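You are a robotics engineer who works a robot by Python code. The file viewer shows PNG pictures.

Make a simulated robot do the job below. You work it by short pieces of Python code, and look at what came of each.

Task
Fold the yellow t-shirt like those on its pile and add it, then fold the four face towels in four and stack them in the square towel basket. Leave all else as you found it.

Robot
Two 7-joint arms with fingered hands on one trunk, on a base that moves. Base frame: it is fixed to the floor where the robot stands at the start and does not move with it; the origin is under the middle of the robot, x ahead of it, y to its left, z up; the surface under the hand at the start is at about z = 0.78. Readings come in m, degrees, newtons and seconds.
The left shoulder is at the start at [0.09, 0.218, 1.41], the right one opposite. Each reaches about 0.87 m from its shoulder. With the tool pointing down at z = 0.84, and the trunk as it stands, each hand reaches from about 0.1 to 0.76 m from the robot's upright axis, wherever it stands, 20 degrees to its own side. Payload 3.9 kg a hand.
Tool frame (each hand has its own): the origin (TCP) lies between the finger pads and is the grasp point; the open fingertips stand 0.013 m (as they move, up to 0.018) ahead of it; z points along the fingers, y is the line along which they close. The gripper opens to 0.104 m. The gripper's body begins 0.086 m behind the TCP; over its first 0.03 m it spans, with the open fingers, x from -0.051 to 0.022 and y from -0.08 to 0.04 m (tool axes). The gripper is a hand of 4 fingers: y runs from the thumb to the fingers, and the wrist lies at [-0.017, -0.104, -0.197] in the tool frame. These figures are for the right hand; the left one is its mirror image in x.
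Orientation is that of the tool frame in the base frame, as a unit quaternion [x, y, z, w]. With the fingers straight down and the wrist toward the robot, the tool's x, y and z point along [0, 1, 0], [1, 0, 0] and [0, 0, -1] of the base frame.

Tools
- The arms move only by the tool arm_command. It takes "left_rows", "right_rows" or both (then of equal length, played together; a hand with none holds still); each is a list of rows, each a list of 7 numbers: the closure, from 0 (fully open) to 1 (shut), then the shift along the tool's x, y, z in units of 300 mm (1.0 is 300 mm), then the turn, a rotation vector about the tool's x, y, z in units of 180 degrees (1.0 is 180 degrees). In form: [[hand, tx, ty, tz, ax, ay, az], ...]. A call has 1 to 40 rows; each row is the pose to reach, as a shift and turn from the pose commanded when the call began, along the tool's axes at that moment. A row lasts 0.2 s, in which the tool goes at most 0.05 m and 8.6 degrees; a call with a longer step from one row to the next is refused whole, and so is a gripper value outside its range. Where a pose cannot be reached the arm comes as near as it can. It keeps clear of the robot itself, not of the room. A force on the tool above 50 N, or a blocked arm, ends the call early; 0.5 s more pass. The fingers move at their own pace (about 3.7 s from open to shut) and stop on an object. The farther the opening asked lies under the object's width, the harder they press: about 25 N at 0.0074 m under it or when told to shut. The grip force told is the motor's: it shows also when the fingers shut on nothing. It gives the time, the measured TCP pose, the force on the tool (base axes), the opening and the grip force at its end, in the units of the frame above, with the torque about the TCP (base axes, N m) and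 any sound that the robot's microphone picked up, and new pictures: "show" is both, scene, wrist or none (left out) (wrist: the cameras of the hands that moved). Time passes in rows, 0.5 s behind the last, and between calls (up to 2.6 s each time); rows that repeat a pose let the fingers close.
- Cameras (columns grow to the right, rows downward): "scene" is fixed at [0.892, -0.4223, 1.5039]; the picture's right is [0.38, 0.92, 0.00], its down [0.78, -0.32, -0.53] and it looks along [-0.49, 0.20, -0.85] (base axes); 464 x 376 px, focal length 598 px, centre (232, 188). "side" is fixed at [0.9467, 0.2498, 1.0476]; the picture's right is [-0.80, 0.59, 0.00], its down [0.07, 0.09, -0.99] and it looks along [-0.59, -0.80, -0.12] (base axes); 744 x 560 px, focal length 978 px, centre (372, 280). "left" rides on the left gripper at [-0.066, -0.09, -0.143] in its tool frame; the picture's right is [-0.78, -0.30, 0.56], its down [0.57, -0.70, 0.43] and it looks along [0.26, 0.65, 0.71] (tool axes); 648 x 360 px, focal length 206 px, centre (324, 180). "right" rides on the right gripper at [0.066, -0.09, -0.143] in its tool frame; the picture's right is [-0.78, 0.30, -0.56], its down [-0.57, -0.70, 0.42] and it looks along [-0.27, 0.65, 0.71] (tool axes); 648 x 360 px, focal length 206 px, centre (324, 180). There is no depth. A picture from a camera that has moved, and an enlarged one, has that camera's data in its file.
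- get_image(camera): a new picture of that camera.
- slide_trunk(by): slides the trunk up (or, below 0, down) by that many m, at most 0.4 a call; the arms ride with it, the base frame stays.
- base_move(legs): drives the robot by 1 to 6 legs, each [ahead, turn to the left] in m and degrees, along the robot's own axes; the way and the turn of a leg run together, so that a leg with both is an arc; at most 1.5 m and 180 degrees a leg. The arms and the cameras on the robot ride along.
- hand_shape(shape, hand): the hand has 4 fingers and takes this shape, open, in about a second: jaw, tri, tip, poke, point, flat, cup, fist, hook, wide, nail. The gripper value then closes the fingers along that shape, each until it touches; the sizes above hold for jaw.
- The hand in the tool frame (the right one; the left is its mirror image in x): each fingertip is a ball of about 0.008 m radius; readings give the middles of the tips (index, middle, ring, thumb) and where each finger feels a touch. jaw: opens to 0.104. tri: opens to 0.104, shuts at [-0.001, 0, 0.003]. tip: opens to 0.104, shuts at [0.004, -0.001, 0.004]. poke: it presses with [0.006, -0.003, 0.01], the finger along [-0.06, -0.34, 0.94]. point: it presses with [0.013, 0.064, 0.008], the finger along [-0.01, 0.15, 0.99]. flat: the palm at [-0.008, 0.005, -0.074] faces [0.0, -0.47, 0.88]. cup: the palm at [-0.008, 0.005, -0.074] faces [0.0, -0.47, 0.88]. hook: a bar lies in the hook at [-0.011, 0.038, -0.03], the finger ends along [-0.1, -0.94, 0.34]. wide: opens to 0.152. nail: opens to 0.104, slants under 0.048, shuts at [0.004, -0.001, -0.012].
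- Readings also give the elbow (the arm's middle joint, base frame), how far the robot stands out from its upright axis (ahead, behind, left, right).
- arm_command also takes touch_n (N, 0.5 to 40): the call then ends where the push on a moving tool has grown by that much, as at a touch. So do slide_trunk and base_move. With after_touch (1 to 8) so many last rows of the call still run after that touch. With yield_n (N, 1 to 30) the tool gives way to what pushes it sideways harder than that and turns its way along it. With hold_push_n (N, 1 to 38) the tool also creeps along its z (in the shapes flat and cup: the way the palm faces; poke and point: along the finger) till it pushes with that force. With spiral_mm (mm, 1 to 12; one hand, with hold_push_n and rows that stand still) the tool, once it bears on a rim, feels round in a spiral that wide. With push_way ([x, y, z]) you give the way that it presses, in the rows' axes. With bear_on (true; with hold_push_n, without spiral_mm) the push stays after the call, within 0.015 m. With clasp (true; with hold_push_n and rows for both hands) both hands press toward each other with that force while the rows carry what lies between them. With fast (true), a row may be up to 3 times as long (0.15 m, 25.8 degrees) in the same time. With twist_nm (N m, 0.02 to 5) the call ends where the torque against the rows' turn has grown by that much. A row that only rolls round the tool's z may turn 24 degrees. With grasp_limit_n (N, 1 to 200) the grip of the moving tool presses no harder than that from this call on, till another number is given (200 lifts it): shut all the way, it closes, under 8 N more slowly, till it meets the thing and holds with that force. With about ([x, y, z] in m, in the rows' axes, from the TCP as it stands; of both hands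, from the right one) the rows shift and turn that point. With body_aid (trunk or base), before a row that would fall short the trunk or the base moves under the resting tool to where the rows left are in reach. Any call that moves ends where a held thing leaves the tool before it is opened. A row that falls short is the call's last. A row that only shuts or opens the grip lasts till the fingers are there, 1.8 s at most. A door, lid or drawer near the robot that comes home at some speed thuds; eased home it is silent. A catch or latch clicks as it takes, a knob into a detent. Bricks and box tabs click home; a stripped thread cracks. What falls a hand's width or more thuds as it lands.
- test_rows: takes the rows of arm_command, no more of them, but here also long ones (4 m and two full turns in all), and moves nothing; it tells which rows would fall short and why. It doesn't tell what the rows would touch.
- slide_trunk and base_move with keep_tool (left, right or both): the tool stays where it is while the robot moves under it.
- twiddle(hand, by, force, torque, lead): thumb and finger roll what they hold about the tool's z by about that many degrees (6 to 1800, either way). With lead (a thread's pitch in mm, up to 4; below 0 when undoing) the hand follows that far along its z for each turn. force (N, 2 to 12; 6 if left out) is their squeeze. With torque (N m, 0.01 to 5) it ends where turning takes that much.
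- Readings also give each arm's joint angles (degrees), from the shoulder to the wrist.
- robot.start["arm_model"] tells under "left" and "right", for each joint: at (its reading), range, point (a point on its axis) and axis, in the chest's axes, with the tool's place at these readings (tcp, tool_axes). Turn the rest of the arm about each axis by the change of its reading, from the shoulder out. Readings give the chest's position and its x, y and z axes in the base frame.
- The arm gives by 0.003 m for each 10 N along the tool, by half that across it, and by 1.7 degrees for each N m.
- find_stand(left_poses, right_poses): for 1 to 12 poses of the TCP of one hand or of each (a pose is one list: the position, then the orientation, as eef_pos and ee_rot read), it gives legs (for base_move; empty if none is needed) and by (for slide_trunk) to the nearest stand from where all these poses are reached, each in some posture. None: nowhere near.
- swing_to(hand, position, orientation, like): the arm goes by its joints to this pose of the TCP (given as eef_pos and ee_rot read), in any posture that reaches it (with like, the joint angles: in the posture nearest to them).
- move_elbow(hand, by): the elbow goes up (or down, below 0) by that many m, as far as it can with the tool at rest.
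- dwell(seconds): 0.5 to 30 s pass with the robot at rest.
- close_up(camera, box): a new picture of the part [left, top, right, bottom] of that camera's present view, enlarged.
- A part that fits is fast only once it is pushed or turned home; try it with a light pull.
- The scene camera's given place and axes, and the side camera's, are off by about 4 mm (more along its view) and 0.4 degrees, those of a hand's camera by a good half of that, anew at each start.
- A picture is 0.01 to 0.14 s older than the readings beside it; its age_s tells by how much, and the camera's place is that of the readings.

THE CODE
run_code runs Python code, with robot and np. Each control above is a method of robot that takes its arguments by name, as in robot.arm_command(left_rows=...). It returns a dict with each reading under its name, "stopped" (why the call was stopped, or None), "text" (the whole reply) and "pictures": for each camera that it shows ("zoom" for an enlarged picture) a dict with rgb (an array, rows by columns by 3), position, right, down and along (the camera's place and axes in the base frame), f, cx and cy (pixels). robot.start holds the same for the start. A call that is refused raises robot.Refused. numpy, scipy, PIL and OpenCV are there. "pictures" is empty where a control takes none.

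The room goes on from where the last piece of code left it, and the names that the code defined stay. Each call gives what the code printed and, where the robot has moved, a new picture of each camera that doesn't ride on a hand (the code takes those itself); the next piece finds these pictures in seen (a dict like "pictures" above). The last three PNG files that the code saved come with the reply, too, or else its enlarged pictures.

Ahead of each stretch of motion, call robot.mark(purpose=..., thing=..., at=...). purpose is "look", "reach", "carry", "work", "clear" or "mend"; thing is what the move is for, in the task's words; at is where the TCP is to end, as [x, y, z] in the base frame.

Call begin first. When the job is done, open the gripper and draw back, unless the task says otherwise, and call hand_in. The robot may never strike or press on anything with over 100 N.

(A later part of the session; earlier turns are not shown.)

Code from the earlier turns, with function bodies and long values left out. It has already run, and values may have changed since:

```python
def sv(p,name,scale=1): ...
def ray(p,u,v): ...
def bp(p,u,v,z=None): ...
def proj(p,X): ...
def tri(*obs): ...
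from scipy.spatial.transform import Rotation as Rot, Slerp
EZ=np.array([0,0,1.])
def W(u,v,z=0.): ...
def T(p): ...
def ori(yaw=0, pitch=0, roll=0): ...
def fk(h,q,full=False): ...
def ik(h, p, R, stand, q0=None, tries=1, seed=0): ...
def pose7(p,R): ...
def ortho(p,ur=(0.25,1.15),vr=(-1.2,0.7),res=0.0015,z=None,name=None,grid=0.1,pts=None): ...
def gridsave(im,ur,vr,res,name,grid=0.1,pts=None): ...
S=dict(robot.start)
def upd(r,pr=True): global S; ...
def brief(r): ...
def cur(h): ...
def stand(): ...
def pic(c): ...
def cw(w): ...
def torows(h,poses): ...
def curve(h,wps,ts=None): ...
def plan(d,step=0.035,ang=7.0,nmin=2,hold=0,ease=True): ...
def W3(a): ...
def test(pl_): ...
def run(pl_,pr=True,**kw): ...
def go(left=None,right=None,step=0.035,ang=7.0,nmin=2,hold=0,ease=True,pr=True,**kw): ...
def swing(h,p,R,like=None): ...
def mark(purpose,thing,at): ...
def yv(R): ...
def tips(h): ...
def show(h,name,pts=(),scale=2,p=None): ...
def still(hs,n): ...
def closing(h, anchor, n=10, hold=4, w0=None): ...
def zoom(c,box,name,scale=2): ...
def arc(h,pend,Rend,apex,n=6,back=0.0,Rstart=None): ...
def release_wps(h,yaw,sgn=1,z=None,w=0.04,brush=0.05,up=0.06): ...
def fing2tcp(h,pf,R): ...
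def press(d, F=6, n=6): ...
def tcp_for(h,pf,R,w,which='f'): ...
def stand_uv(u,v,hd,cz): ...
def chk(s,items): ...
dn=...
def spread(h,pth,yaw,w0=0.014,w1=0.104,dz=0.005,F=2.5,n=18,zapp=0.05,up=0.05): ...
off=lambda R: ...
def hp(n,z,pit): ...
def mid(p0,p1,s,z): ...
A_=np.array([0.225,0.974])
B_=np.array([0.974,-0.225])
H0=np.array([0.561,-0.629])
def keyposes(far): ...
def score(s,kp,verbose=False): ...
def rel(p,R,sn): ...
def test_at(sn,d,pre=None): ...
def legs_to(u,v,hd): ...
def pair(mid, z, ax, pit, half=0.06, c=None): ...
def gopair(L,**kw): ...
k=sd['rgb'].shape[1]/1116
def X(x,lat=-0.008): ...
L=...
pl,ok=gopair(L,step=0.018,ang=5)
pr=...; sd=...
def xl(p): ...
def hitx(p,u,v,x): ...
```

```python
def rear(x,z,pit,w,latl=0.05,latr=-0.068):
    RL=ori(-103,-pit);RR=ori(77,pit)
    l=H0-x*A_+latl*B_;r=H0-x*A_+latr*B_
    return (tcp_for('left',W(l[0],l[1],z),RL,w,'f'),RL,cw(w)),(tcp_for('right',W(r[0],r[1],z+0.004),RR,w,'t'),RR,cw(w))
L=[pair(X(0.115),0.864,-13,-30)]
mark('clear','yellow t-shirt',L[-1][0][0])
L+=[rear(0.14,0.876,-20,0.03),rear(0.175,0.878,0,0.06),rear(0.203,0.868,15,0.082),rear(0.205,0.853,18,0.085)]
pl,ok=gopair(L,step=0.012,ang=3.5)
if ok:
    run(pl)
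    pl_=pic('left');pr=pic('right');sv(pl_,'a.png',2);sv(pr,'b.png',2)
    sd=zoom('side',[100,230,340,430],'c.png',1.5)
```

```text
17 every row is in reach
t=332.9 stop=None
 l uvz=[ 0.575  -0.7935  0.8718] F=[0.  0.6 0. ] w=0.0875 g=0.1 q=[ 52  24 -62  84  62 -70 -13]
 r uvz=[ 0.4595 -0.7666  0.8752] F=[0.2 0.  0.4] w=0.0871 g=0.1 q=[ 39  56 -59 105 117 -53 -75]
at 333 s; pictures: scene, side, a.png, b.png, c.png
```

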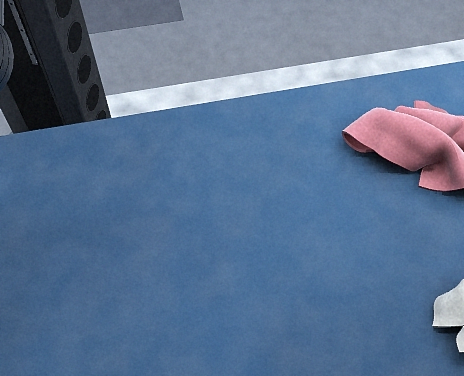

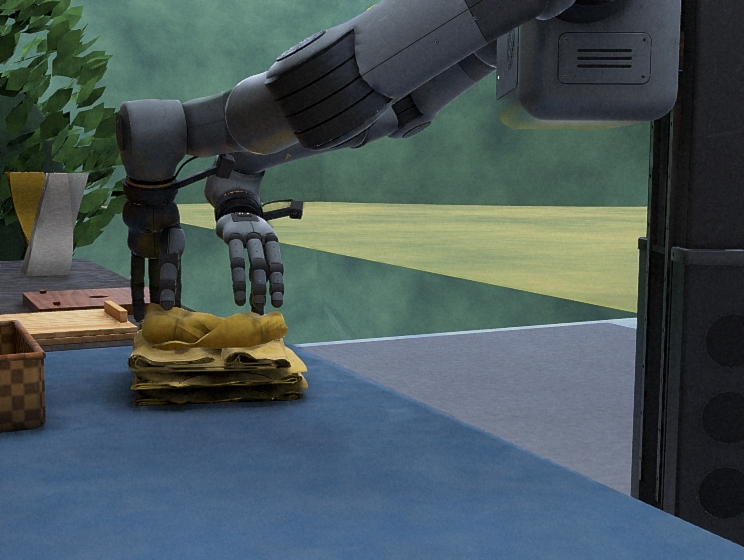

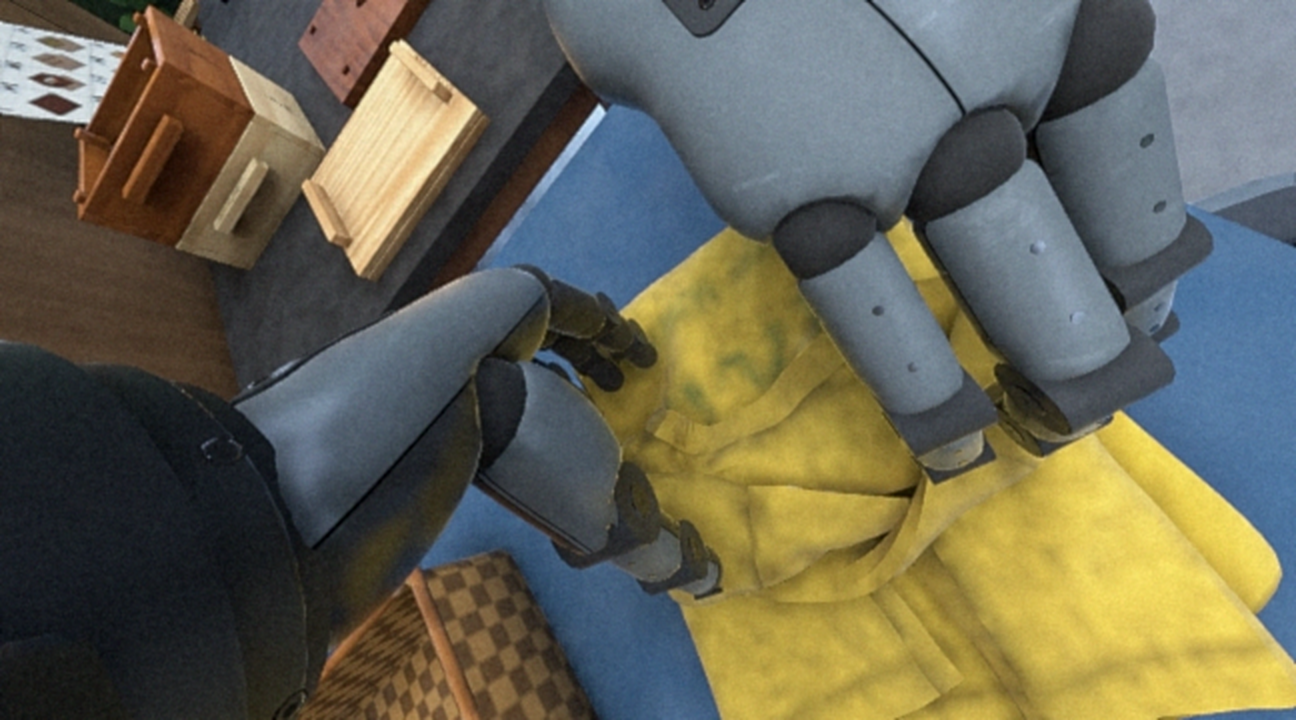

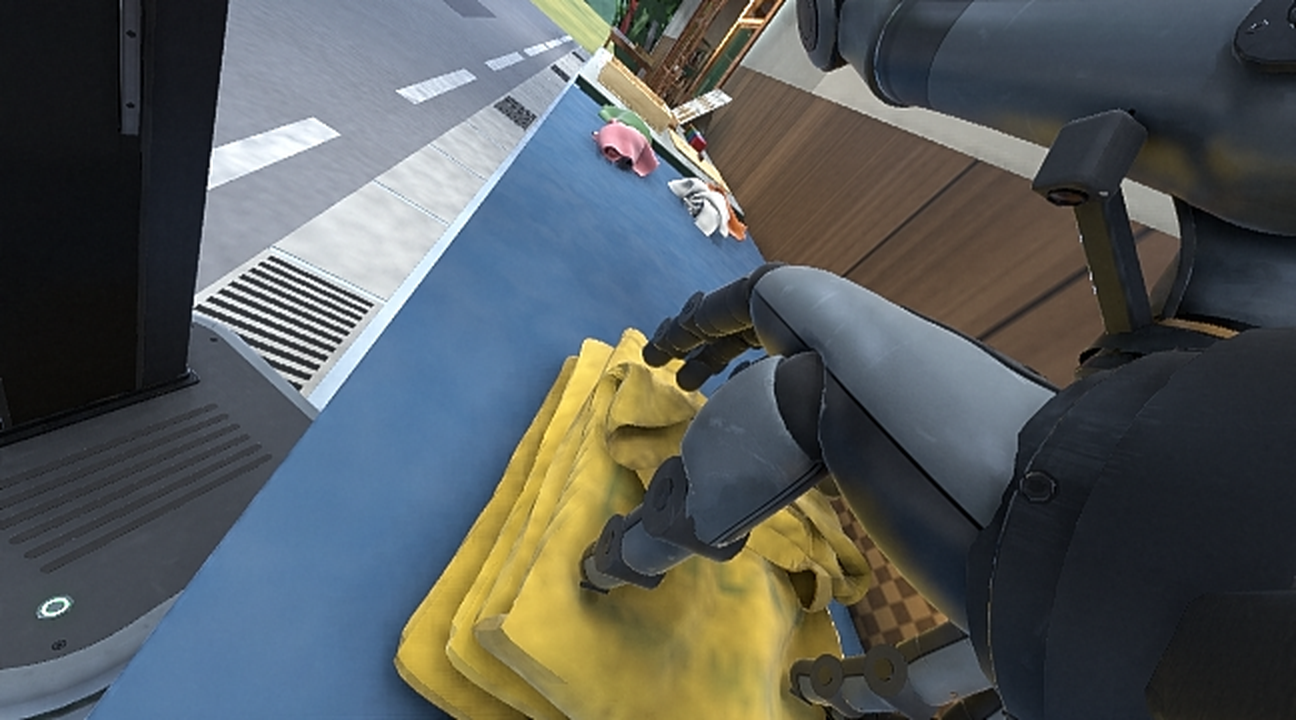

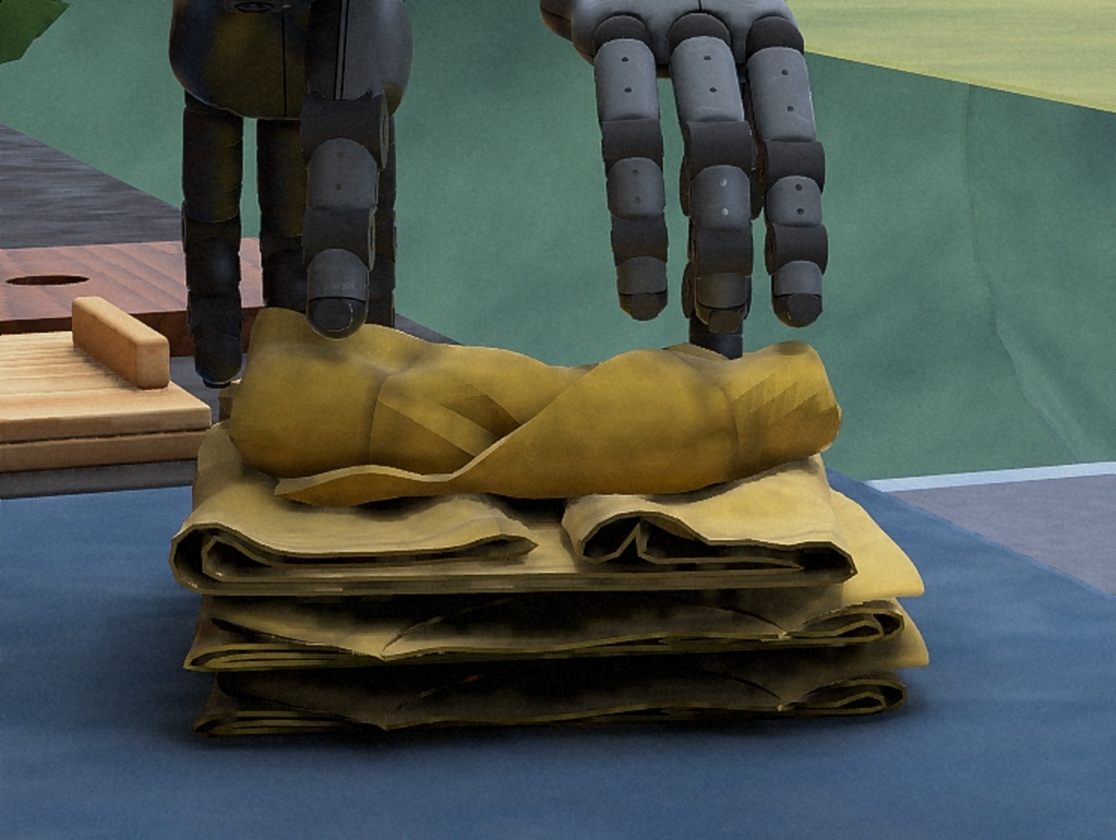

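```python
L=[rear(0.17,0.848,18,0.085,0.044,-0.064),rear(0.085,0.847,18,0.085,0.044,-0.064)]
mark('work','yellow t-shirt',L[-1][0][0])
pl,ok=gopair(L,step=0.012)
if ok:
    run(pl)
    pl_=pic('left');pr=pic('right');sv(pl_,'a.png',2);sv(pr,'b.png',2)
    sd=zoom('side',[100,230,340,430],'c.png',1.5)
```

```text
12 every row is in reach
t=336.2 stop=None
 l uvz=[ 0.5951 -0.6759  0.8654] F=[-0.4 -0.3  0.3] w=0.0875 g=0.1 q=[ 42  44 -59 103  62 -69 -16]
 r uvz=[ 0.4905 -0.6518  0.8697] F=[-0.1  0.3  0.3] w=0.0871 g=0.0 q=[ 45  44 -69 106 102 -42 -58]
at 336 s; pictures: scene, side, a.png, b.png, c.png
```

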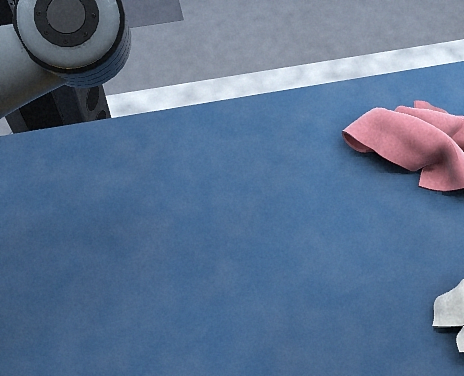

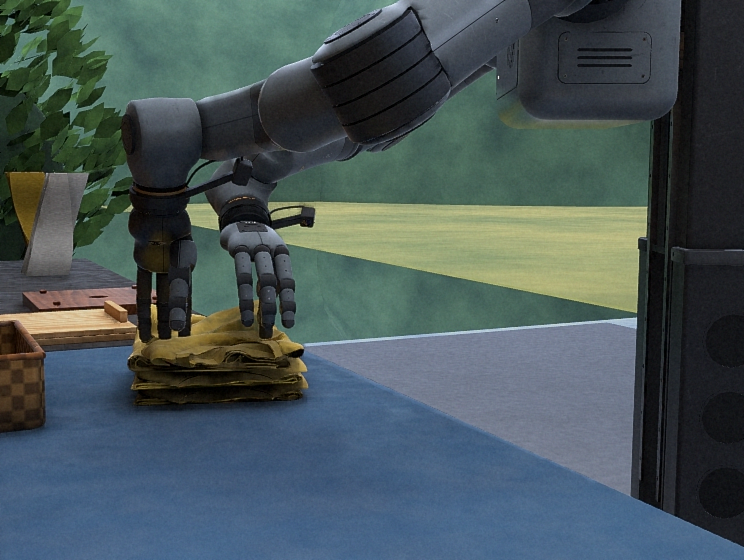

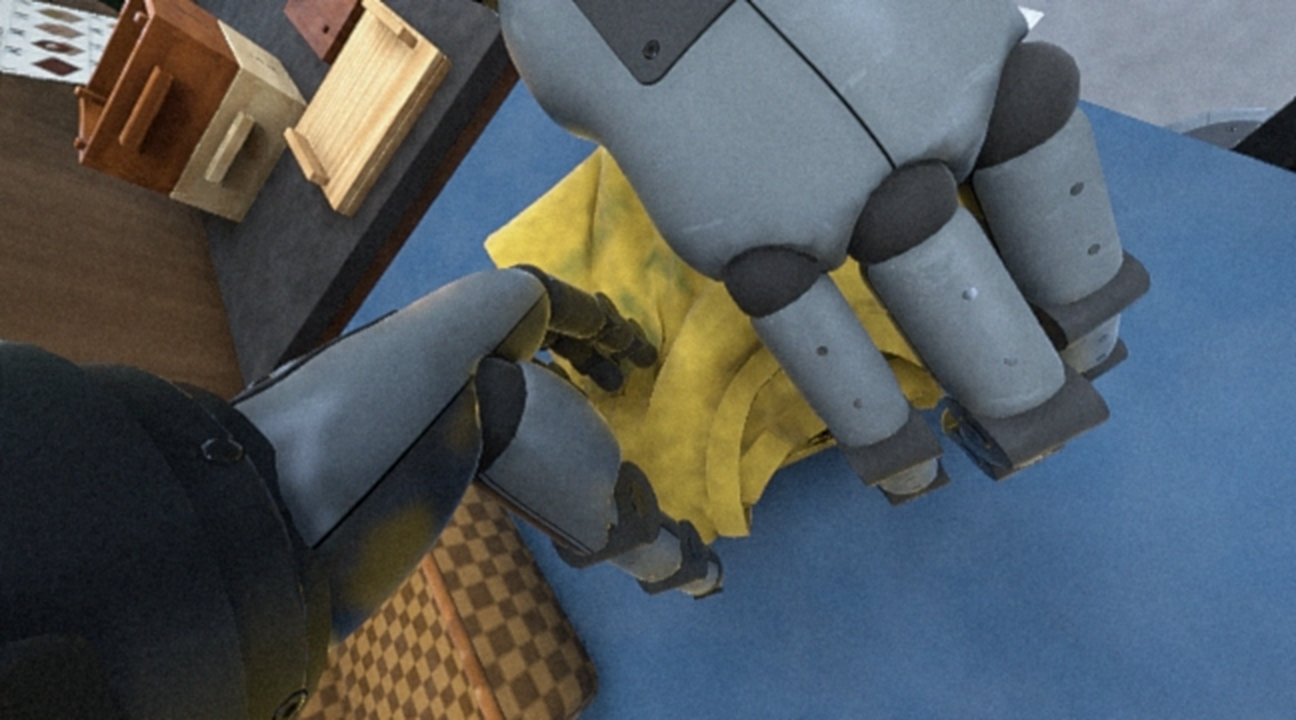

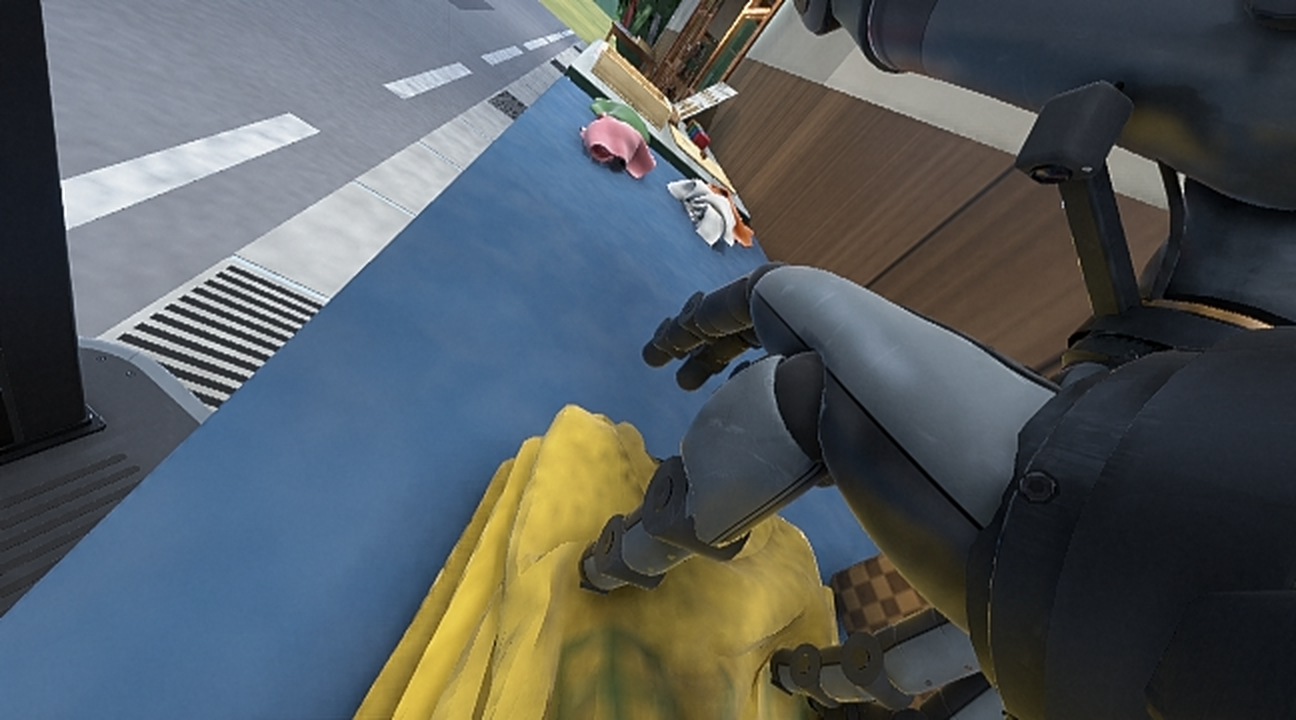

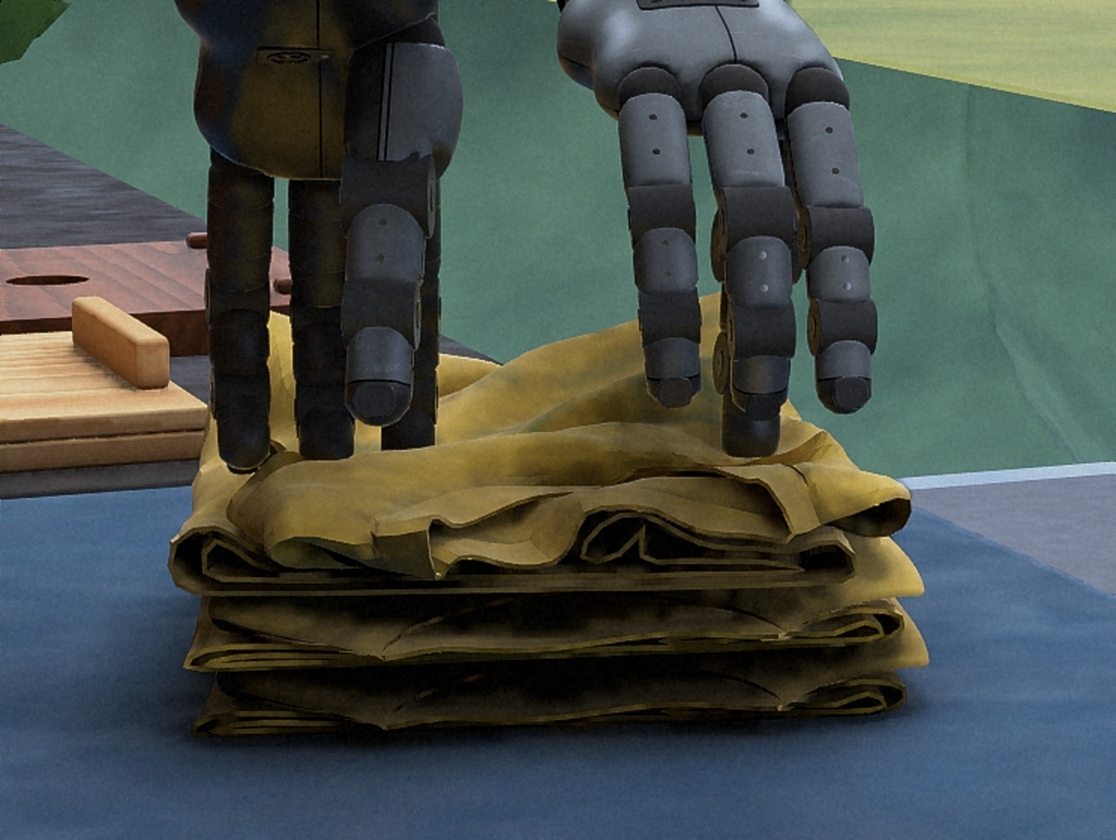

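```python
pL,RL=cur('left');pR,RR=cur('right')
mark('clear','yellow t-shirt',W(0.62,-0.60,0.98))
pl=plan({'left':[(pL+0.04*EZ,RL,None),(W(0.66,-0.62,0.99),ori(-85,-15),None)],'right':[(pR+0.04*EZ,RR,None),(W(0.46,-0.76,0.99),ori(60,0),None)]},step=0.03)
t=test(pl);print(t[:200])
if t.startswith('every'):
    run(pl)
    pl_=pic('left');pr=pic('right');sv(pl_,'a.png',2);sv(pr,'b.png',2)
    sd=zoom('side',[100,260,340,430],'c.png',1.5)
```

```text
every row is in reach
left fingertips at the last pose, as now bent (base frame): [[0.528, -0.771, 0.973], [0.55, -0.773, 0.973], [0.572, -0.777, 0.975], [0.548, -0.675, 1.0]]
right fingertips at the 
t=338.2 stop=None
 l uvz=[ 0.661  -0.6197  0.9895] F=[-0.2  0.3  0. ] w=0.0871 g=0.1 q=[ 42  58 -42 112  73 -75  -5]
 r uvz=[ 0.4595 -0.7605  0.9899] F=[-0.1 -0.1  0.4] w=0.0871 g=0.0 q=[ 56  69 -66 131  89 -48 -20]
at 338 s; pictures: scene, side, a.png, b.png, c.png
```

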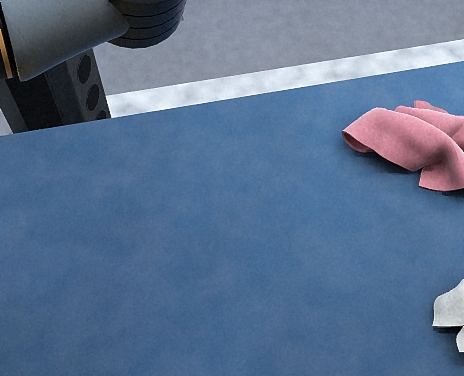

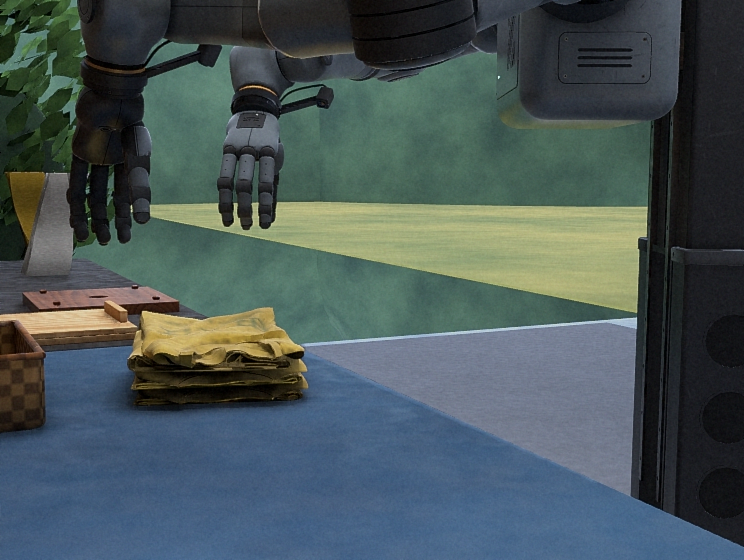

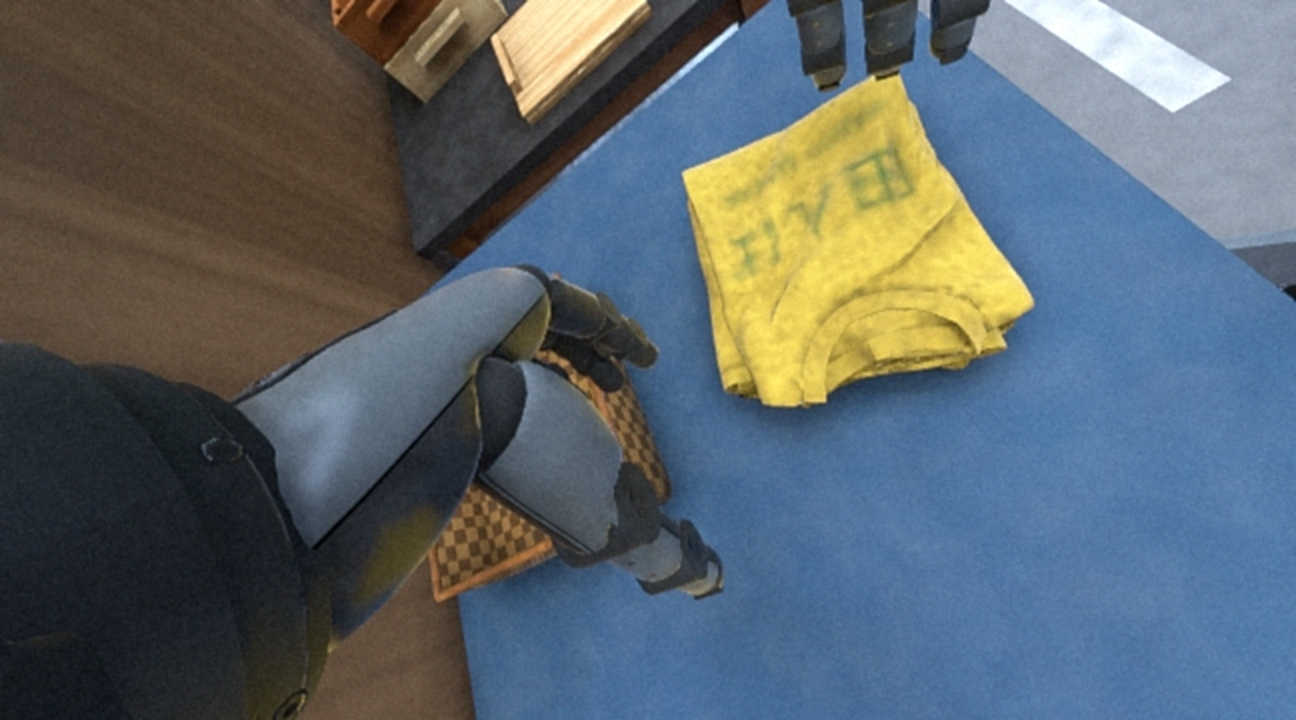

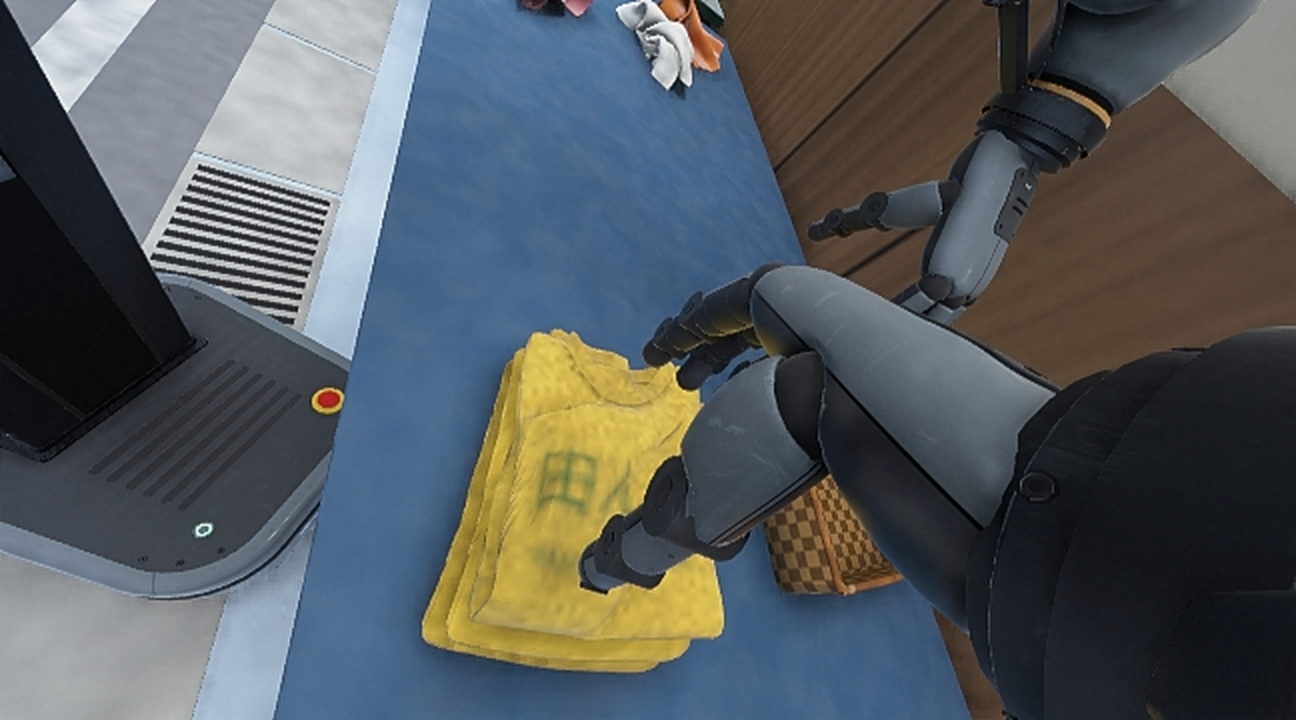

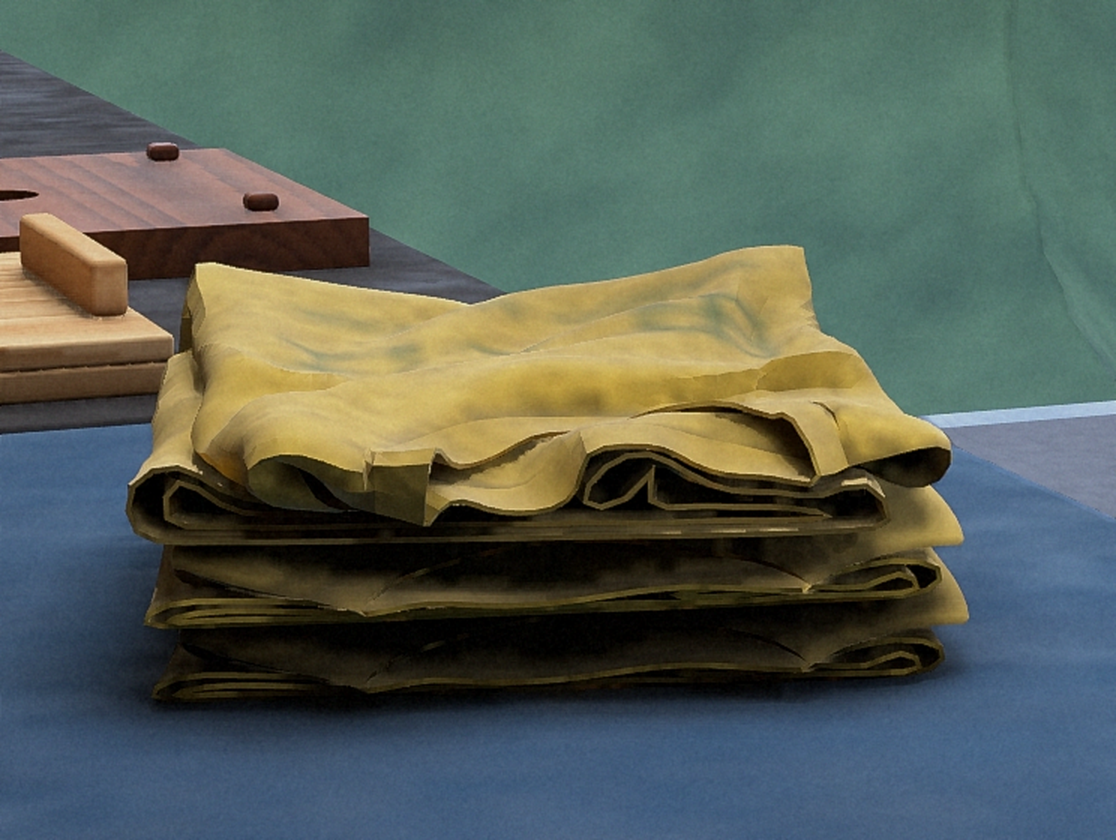

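```python
k=744/1116
for n,obs in [('fold far',((sd,197*k,264*k),(pl_,683/2,173/2),(pr,722/2,634/2))),('fold near',((sd,803*k,247*k),(pl_,900/2,72/2),(pr,472/2,620/2))),('shoulder near',((sd,948*k,440*k),(pl_,1033/2,303/2),(pr,530/2,336/2)))]:
    X_,e=tri(*obs);print(n,xl(X_),e)
ortho(pl_,(0.36,0.72),(-0.95,-0.55),0.0005,0.842,'a.png',0.05)
zoom('left',[320,20,540,220],'b.png',1.7)
zoom('right',[190,150,400,350],'c.png',1.7);
```

```text
fold far [0.217 0.085 0.858] [array([-3., -5.]), array([-1.8, -0.1]), array([-3.8, -1.2])]
fold near [ 0.215 -0.09   0.852] [array([5.1, 6.2]), array([-3.1, -2.5]), array([ 0.1, -3.9])]
shoulder near [ 0.016 -0.097  0.837] [array([-0.1, -5.5]), array([-2.8,  1.7]), array([-1.8, -0.1])]
at 338 s; pictures: a.png, b.png, c.png
```

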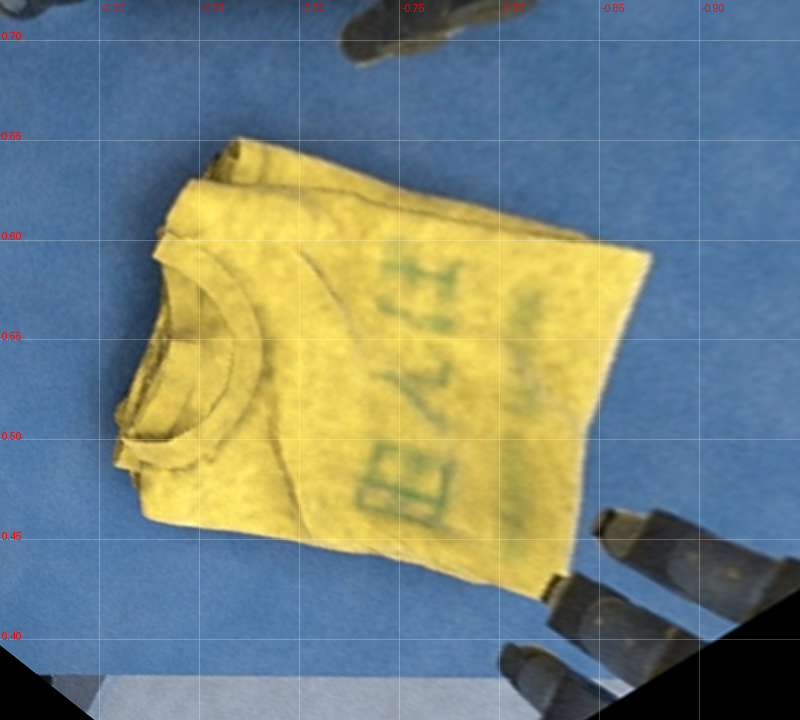

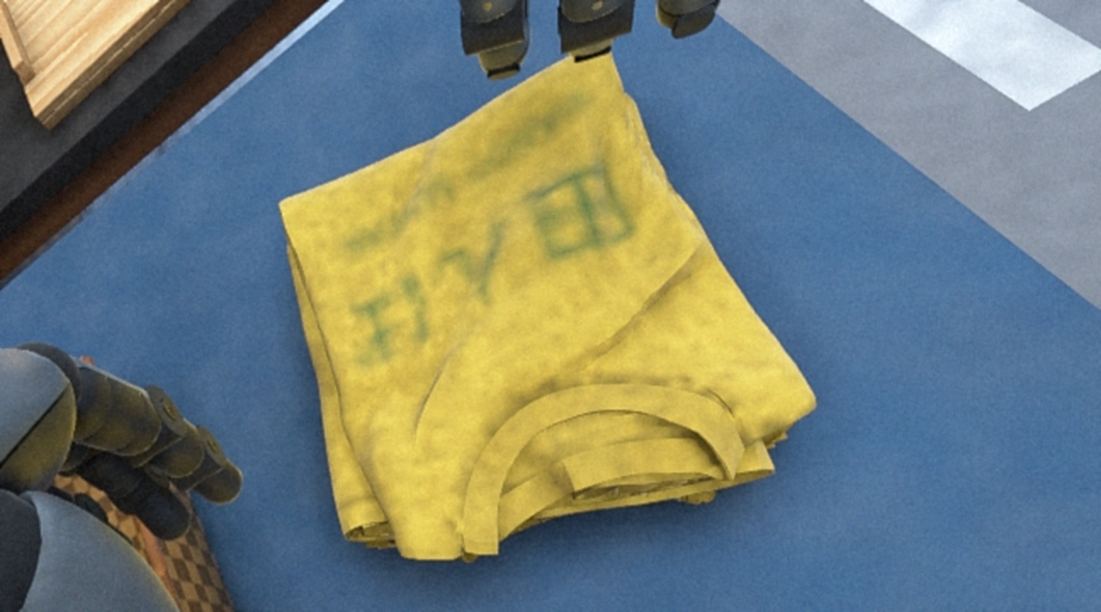

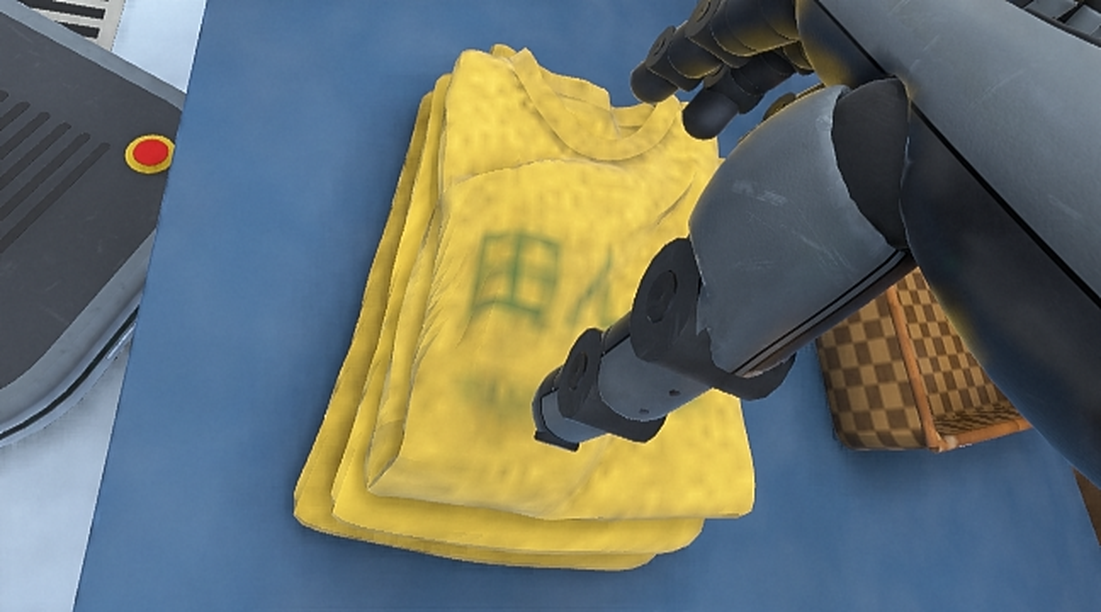

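```python
mark('reach','face towels',W(0.5,0.08,0.95))
r=upd(robot.base_move(legs=[[0,-56],[-0.226,0],[0,84]]))
print(np.round(T(np.array(S['chest position'])),3),S['robot x, y, heading'])
zoom('scene',[330,80,464,210],'a.png',2)
sv(pic('right'),'b.png',2)
```

```text
t=346.1 stop=None
 l uvz=[ 0.6198 -0.1253  0.9894] F=[-0.5  0.1 -0.3] w=0.0871 g=0.1 q=[ 42  58 -42 112  73 -76  -5]
 r uvz=[ 0.509  -0.3435  0.9902] F=[ 0.  -0.1  0.2] w=0.0871 g=0.0 q=[ 56  69 -66 130  89 -48 -20]
[ 0.078 -0.294  1.27 ] [0.025, -0.3051, -9.8]
at 346 s; pictures: scene, side, a.png, b.png
```

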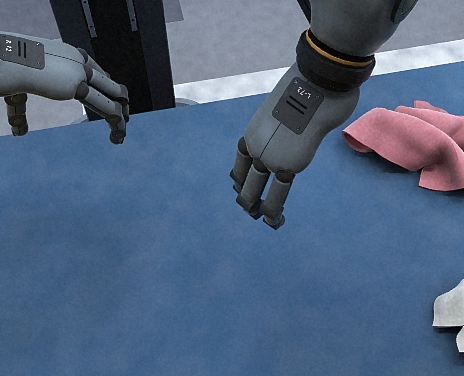

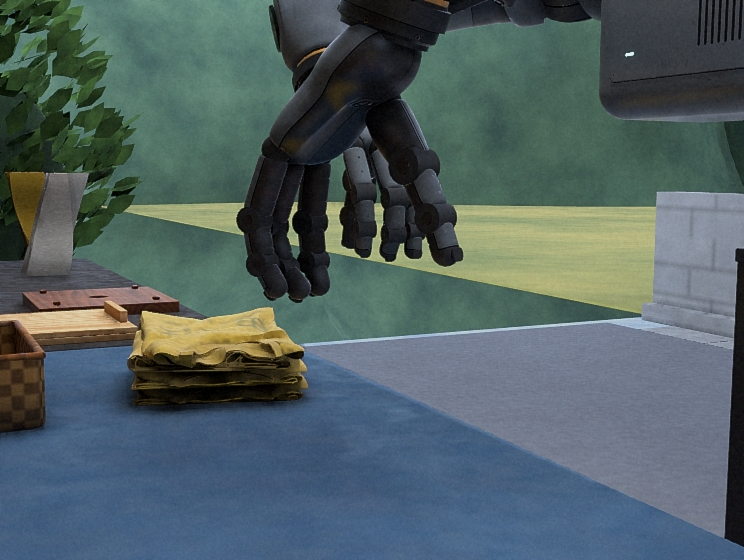

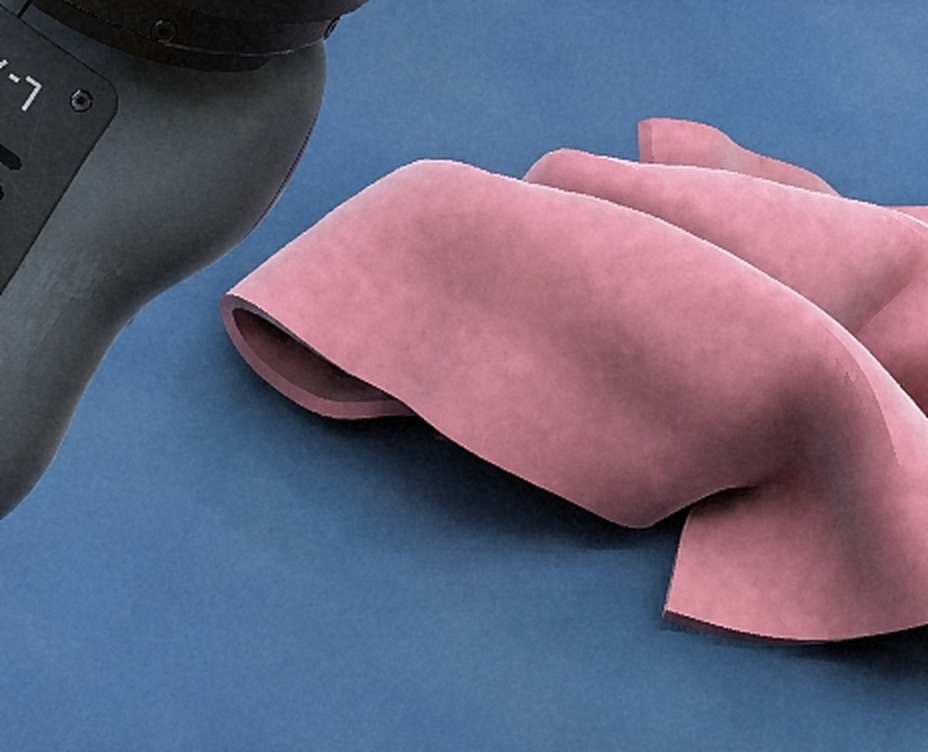

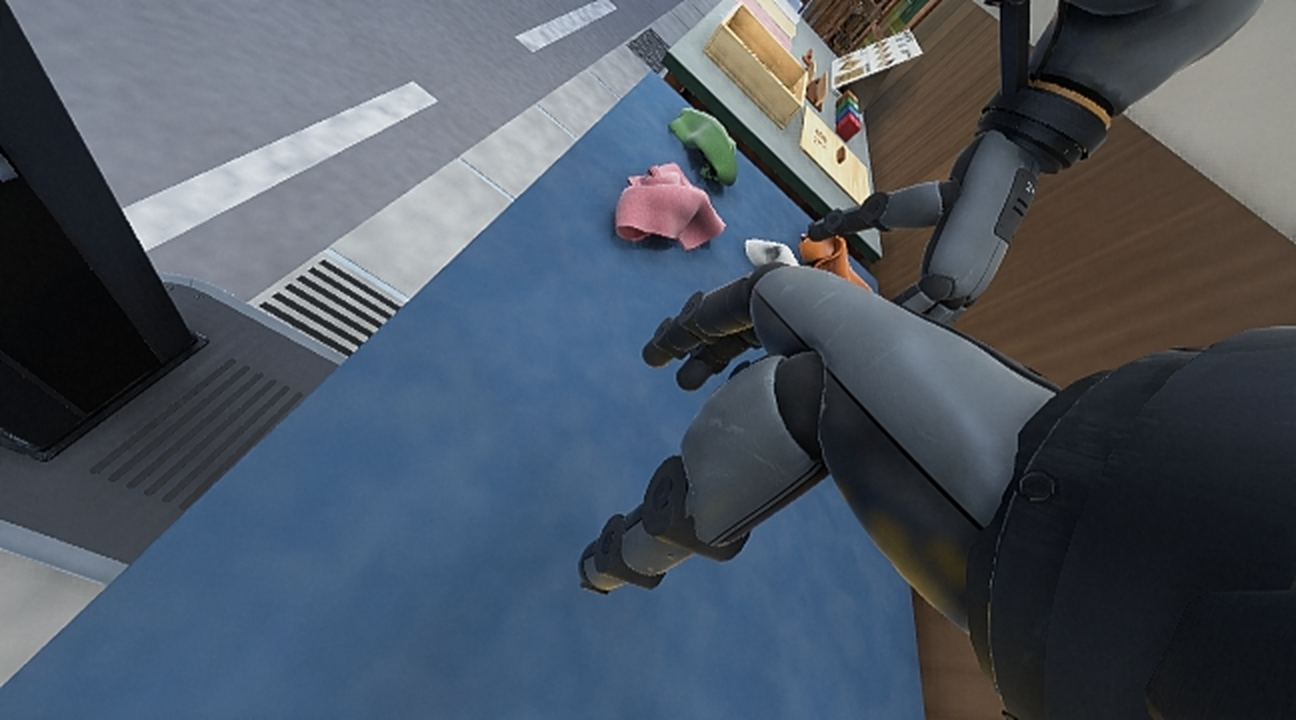

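```python
zs=zoom('scene',[330,80,464,210],'a.png',2)
zr=zoom('right',[295,70,385,135],'b.png',2)
print(zs['rgb'].shape,zr['rgb'].shape)
ortho(zs,(0.38,0.64),(-0.02,0.2),0.0004,0.79,'c.png',0.02);
```

```text
(376, 464, 3) (360, 648, 3)
at 346 s; pictures: a.png, b.png, c.png
```

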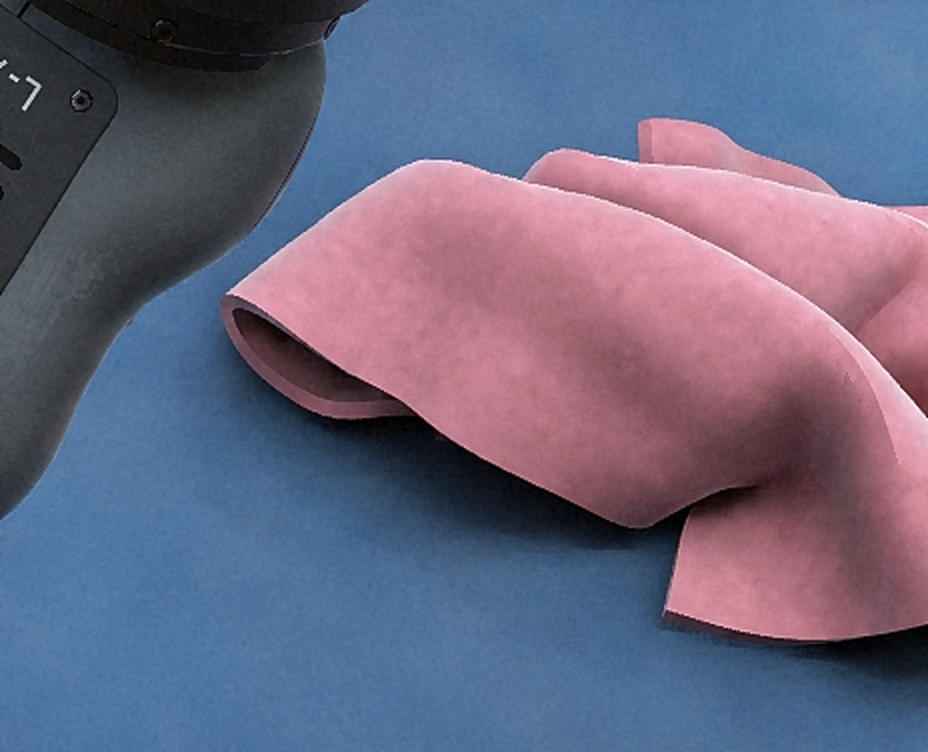

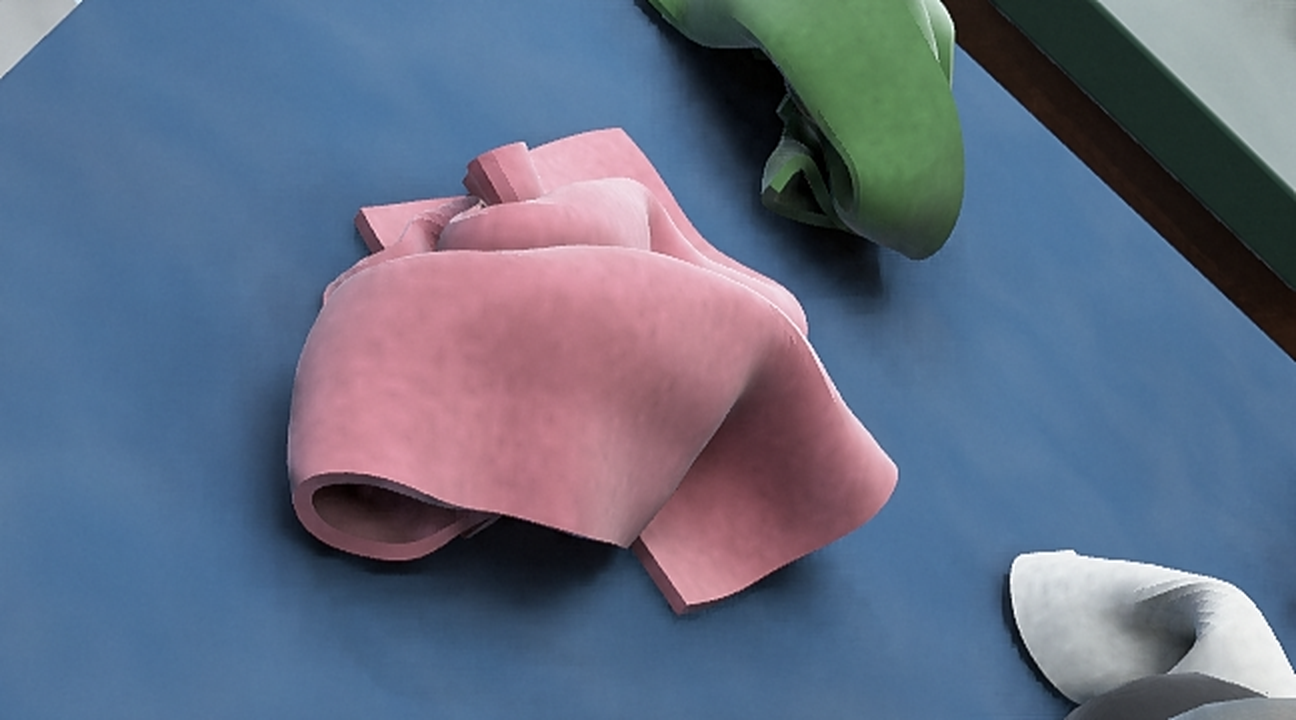

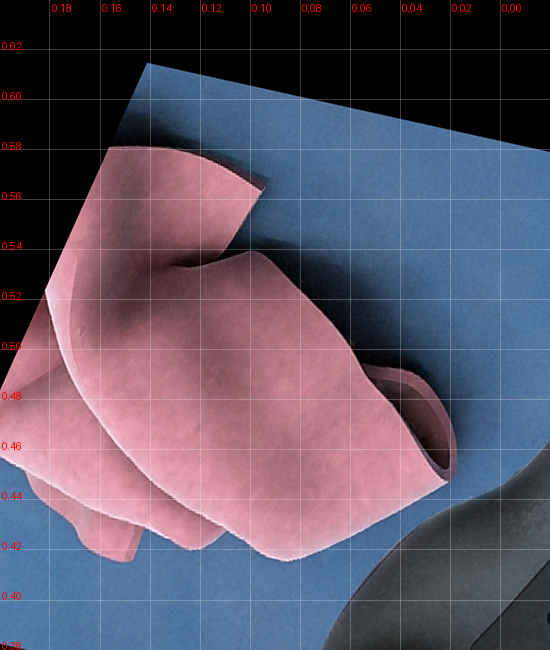

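```python
X_,e=tri((zs,665/2,610/2),(zr,687/2,603/2));print(np.round(T(X_),3),e)
X_,e=tri((zs,645/2,527/2),(zr,628/2,547/2));print(np.round(T(X_),3),e)
def chk2(s,items):
    q={h:S[h+'_joint angles'] for h in ['left','right']}
    Rb=Rot.from_euler('z',s[2],degrees=True)
    for h,u,v,z,yaw,pit,rol in items:
        e,qq=ik(h,W(u,v,z),ori(yaw,pit,rol),s,q0=q[h],tries=1);q[h]=qq
        pts=fk(h,qq,True)[2];w=lambda p:np.round(T(Rb.apply(p)+[s[0],s[1],s[3]]),2)
        print(h[0],u,v,z,yaw,pit,rol,'err',round(e,2),np.round(qq).astype(int),'elb',w(pts[3]),'wr',w(pts[5]),'z',np.round(T(ori(yaw,pit,rol).apply([0,0,1])),2))
chk2(stand(),[('left',0.56,0.12,0.8,-85,0,0),('left',0.58,0.0,1.05,-50,10,0),('left',0.62,-0.17,1.18,-10,0,0),('left',0.62,-0.17,1.18,-10,25,0),('left',0.62,-0.17,1.18,0,15,-35),('left',0.72,-0.15,1.08,0,0,-25),('left',0.74,-0.15,0.81,0,-25,0),
 ('right',0.62,-0.28,0.92,0,0,70),('right',0.62,-0.28,0.92,0,0,90),('right',0.72,-0.43,1.08,0,0,25),('right',0.74,-0.43,0.81,0,-25,0)])
```

```text
[0.57  0.09  0.802] [array([ 0.9, -1.8]), array([0. , 1.9])]
[0.548 0.093 0.803] [array([-0.1,  0.4]), array([ 0. , -0.3])]
l 0.56 0.12 0.8 -85 0 0 err 0.0 [ 26  67 -44  72 116 -67 -96] elb [0.26 0.18 1.17] wr [0.57 0.23 1.  ] z [ 0.  0. -1.]
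l 0.58 0.0 1.05 -50 10 0 err 0.0 [  2  98  -9 122 116 -36 -32] elb [0.18 0.22 1.31] wr [0.5  0.12 1.23] z [ 0.11 -0.13 -0.98]
l 0.62 -0.17 1.18 -10 0 0 err 0.0 [-53 140  66 123  83 -51  67] elb [0.28 0.12 1.44] wr [ 0.52 -0.14  1.38] z [ 0.  0. -1.]
l 0.62 -0.17 1.18 -10 25 0 err 0.0 [-54 131  52 136  27 -45 104] elb [0.25 0.15 1.42] wr [ 0.45 -0.12  1.31] z [ 0.42 -0.07 -0.91]
l 0.62 -0.17 1.18 0 15 -35 err 0.0 [-51 124  41 128  16 -13 133] elb [0.23 0.17 1.4 ] wr [ 0.48 -0.04  1.3 ] z [ 0.21 -0.57 -0.79]
l 0.72 -0.15 1.08 0 0 -25 err 3.08 [-63 144  49 110  72 -14  87] elb [0.31 0.11 1.41] wr [ 0.59 -0.04  1.26] z [-0.   -0.42 -0.91]
l 0.74 -0.15 0.81 0 -25 0 err 24.28 [-63 144  35 118  66 -22  82] elb [0.31 0.12 1.41] wr [ 0.53 -0.02  1.17] z [-0.42  0.   -0.91]
r 0.62 -0.28 0.92 0 0 70 err 0.0 [ 52  56 -86 106 123  19  23] elb [ 0.36 -0.71  1.18] wr [ 0.52 -0.47  0.97] z [ 0.    0.94 -0.34]
r 0.62 -0.28 0.92 0 0 90 err 0.0 [ 28  44 -70  93  57  25  78] elb [ 0.29 -0.69  1.08] wr [ 0.52 -0.48  0.9 ] z [ 0.  1. -0.]
r 0.72 -0.43 1.08 0 0 25 err 0.0 [ 59  71 -61 111  62 -46  71] elb [ 0.34 -0.75  1.26] wr [ 0.62 -0.53  1.25] z [ 0.    0.42 -0.91]
r 0.74 -0.43 0.81 0 -25 0 err 0.0 [ 62  27 -79  53  70 -58  43] elb [ 0.43 -0.57  1.16] wr [ 0.73 -0.45  1.03] z [-0.42  0.   -0.91]
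at 346 s; pictures: none, as the robot has not moved
```

```python
mark('reach','pink face towel',W(0.565,0.115,0.80))
pl=plan({'left':[(W(0.57,0.05,0.93),ori(-68,0),cw(0.06)),(W(0.56,0.125,0.875),ori(-74,0),cw(0.045))]},step=0.035,nmin=9)
t=test(pl);print(t[:200])
if t.startswith('every'):
    run(pl)
    pl_=show('left','a.png',dn('left',0.79))
    zl=zoom('left',[280,150,480,330],'b.png',1.7)
```

```text
every row is in reach
left fingertips at the last pose, as now bent (base frame): [[0.567, -0.025, 0.871], [0.589, -0.022, 0.871], [0.612, -0.021, 0.874], [0.568, 0.078, 0.872]]
t=348.7 stop=None
 l uvz=[0.56   0.1249 0.8747] F=[-0.3  0.3 -0.1] w=0.0450 g=0.1 q=[ 11  70 -20  88 107 -69 -76]
 r uvz=[ 0.509  -0.3439  0.9902] F=[-0.3 -0.3  0.3] w=0.0871 g=0.0 q=[ 56  69 -66 130  89 -48 -20]
at 349 s; pictures: scene, side, a.png, b.png
```

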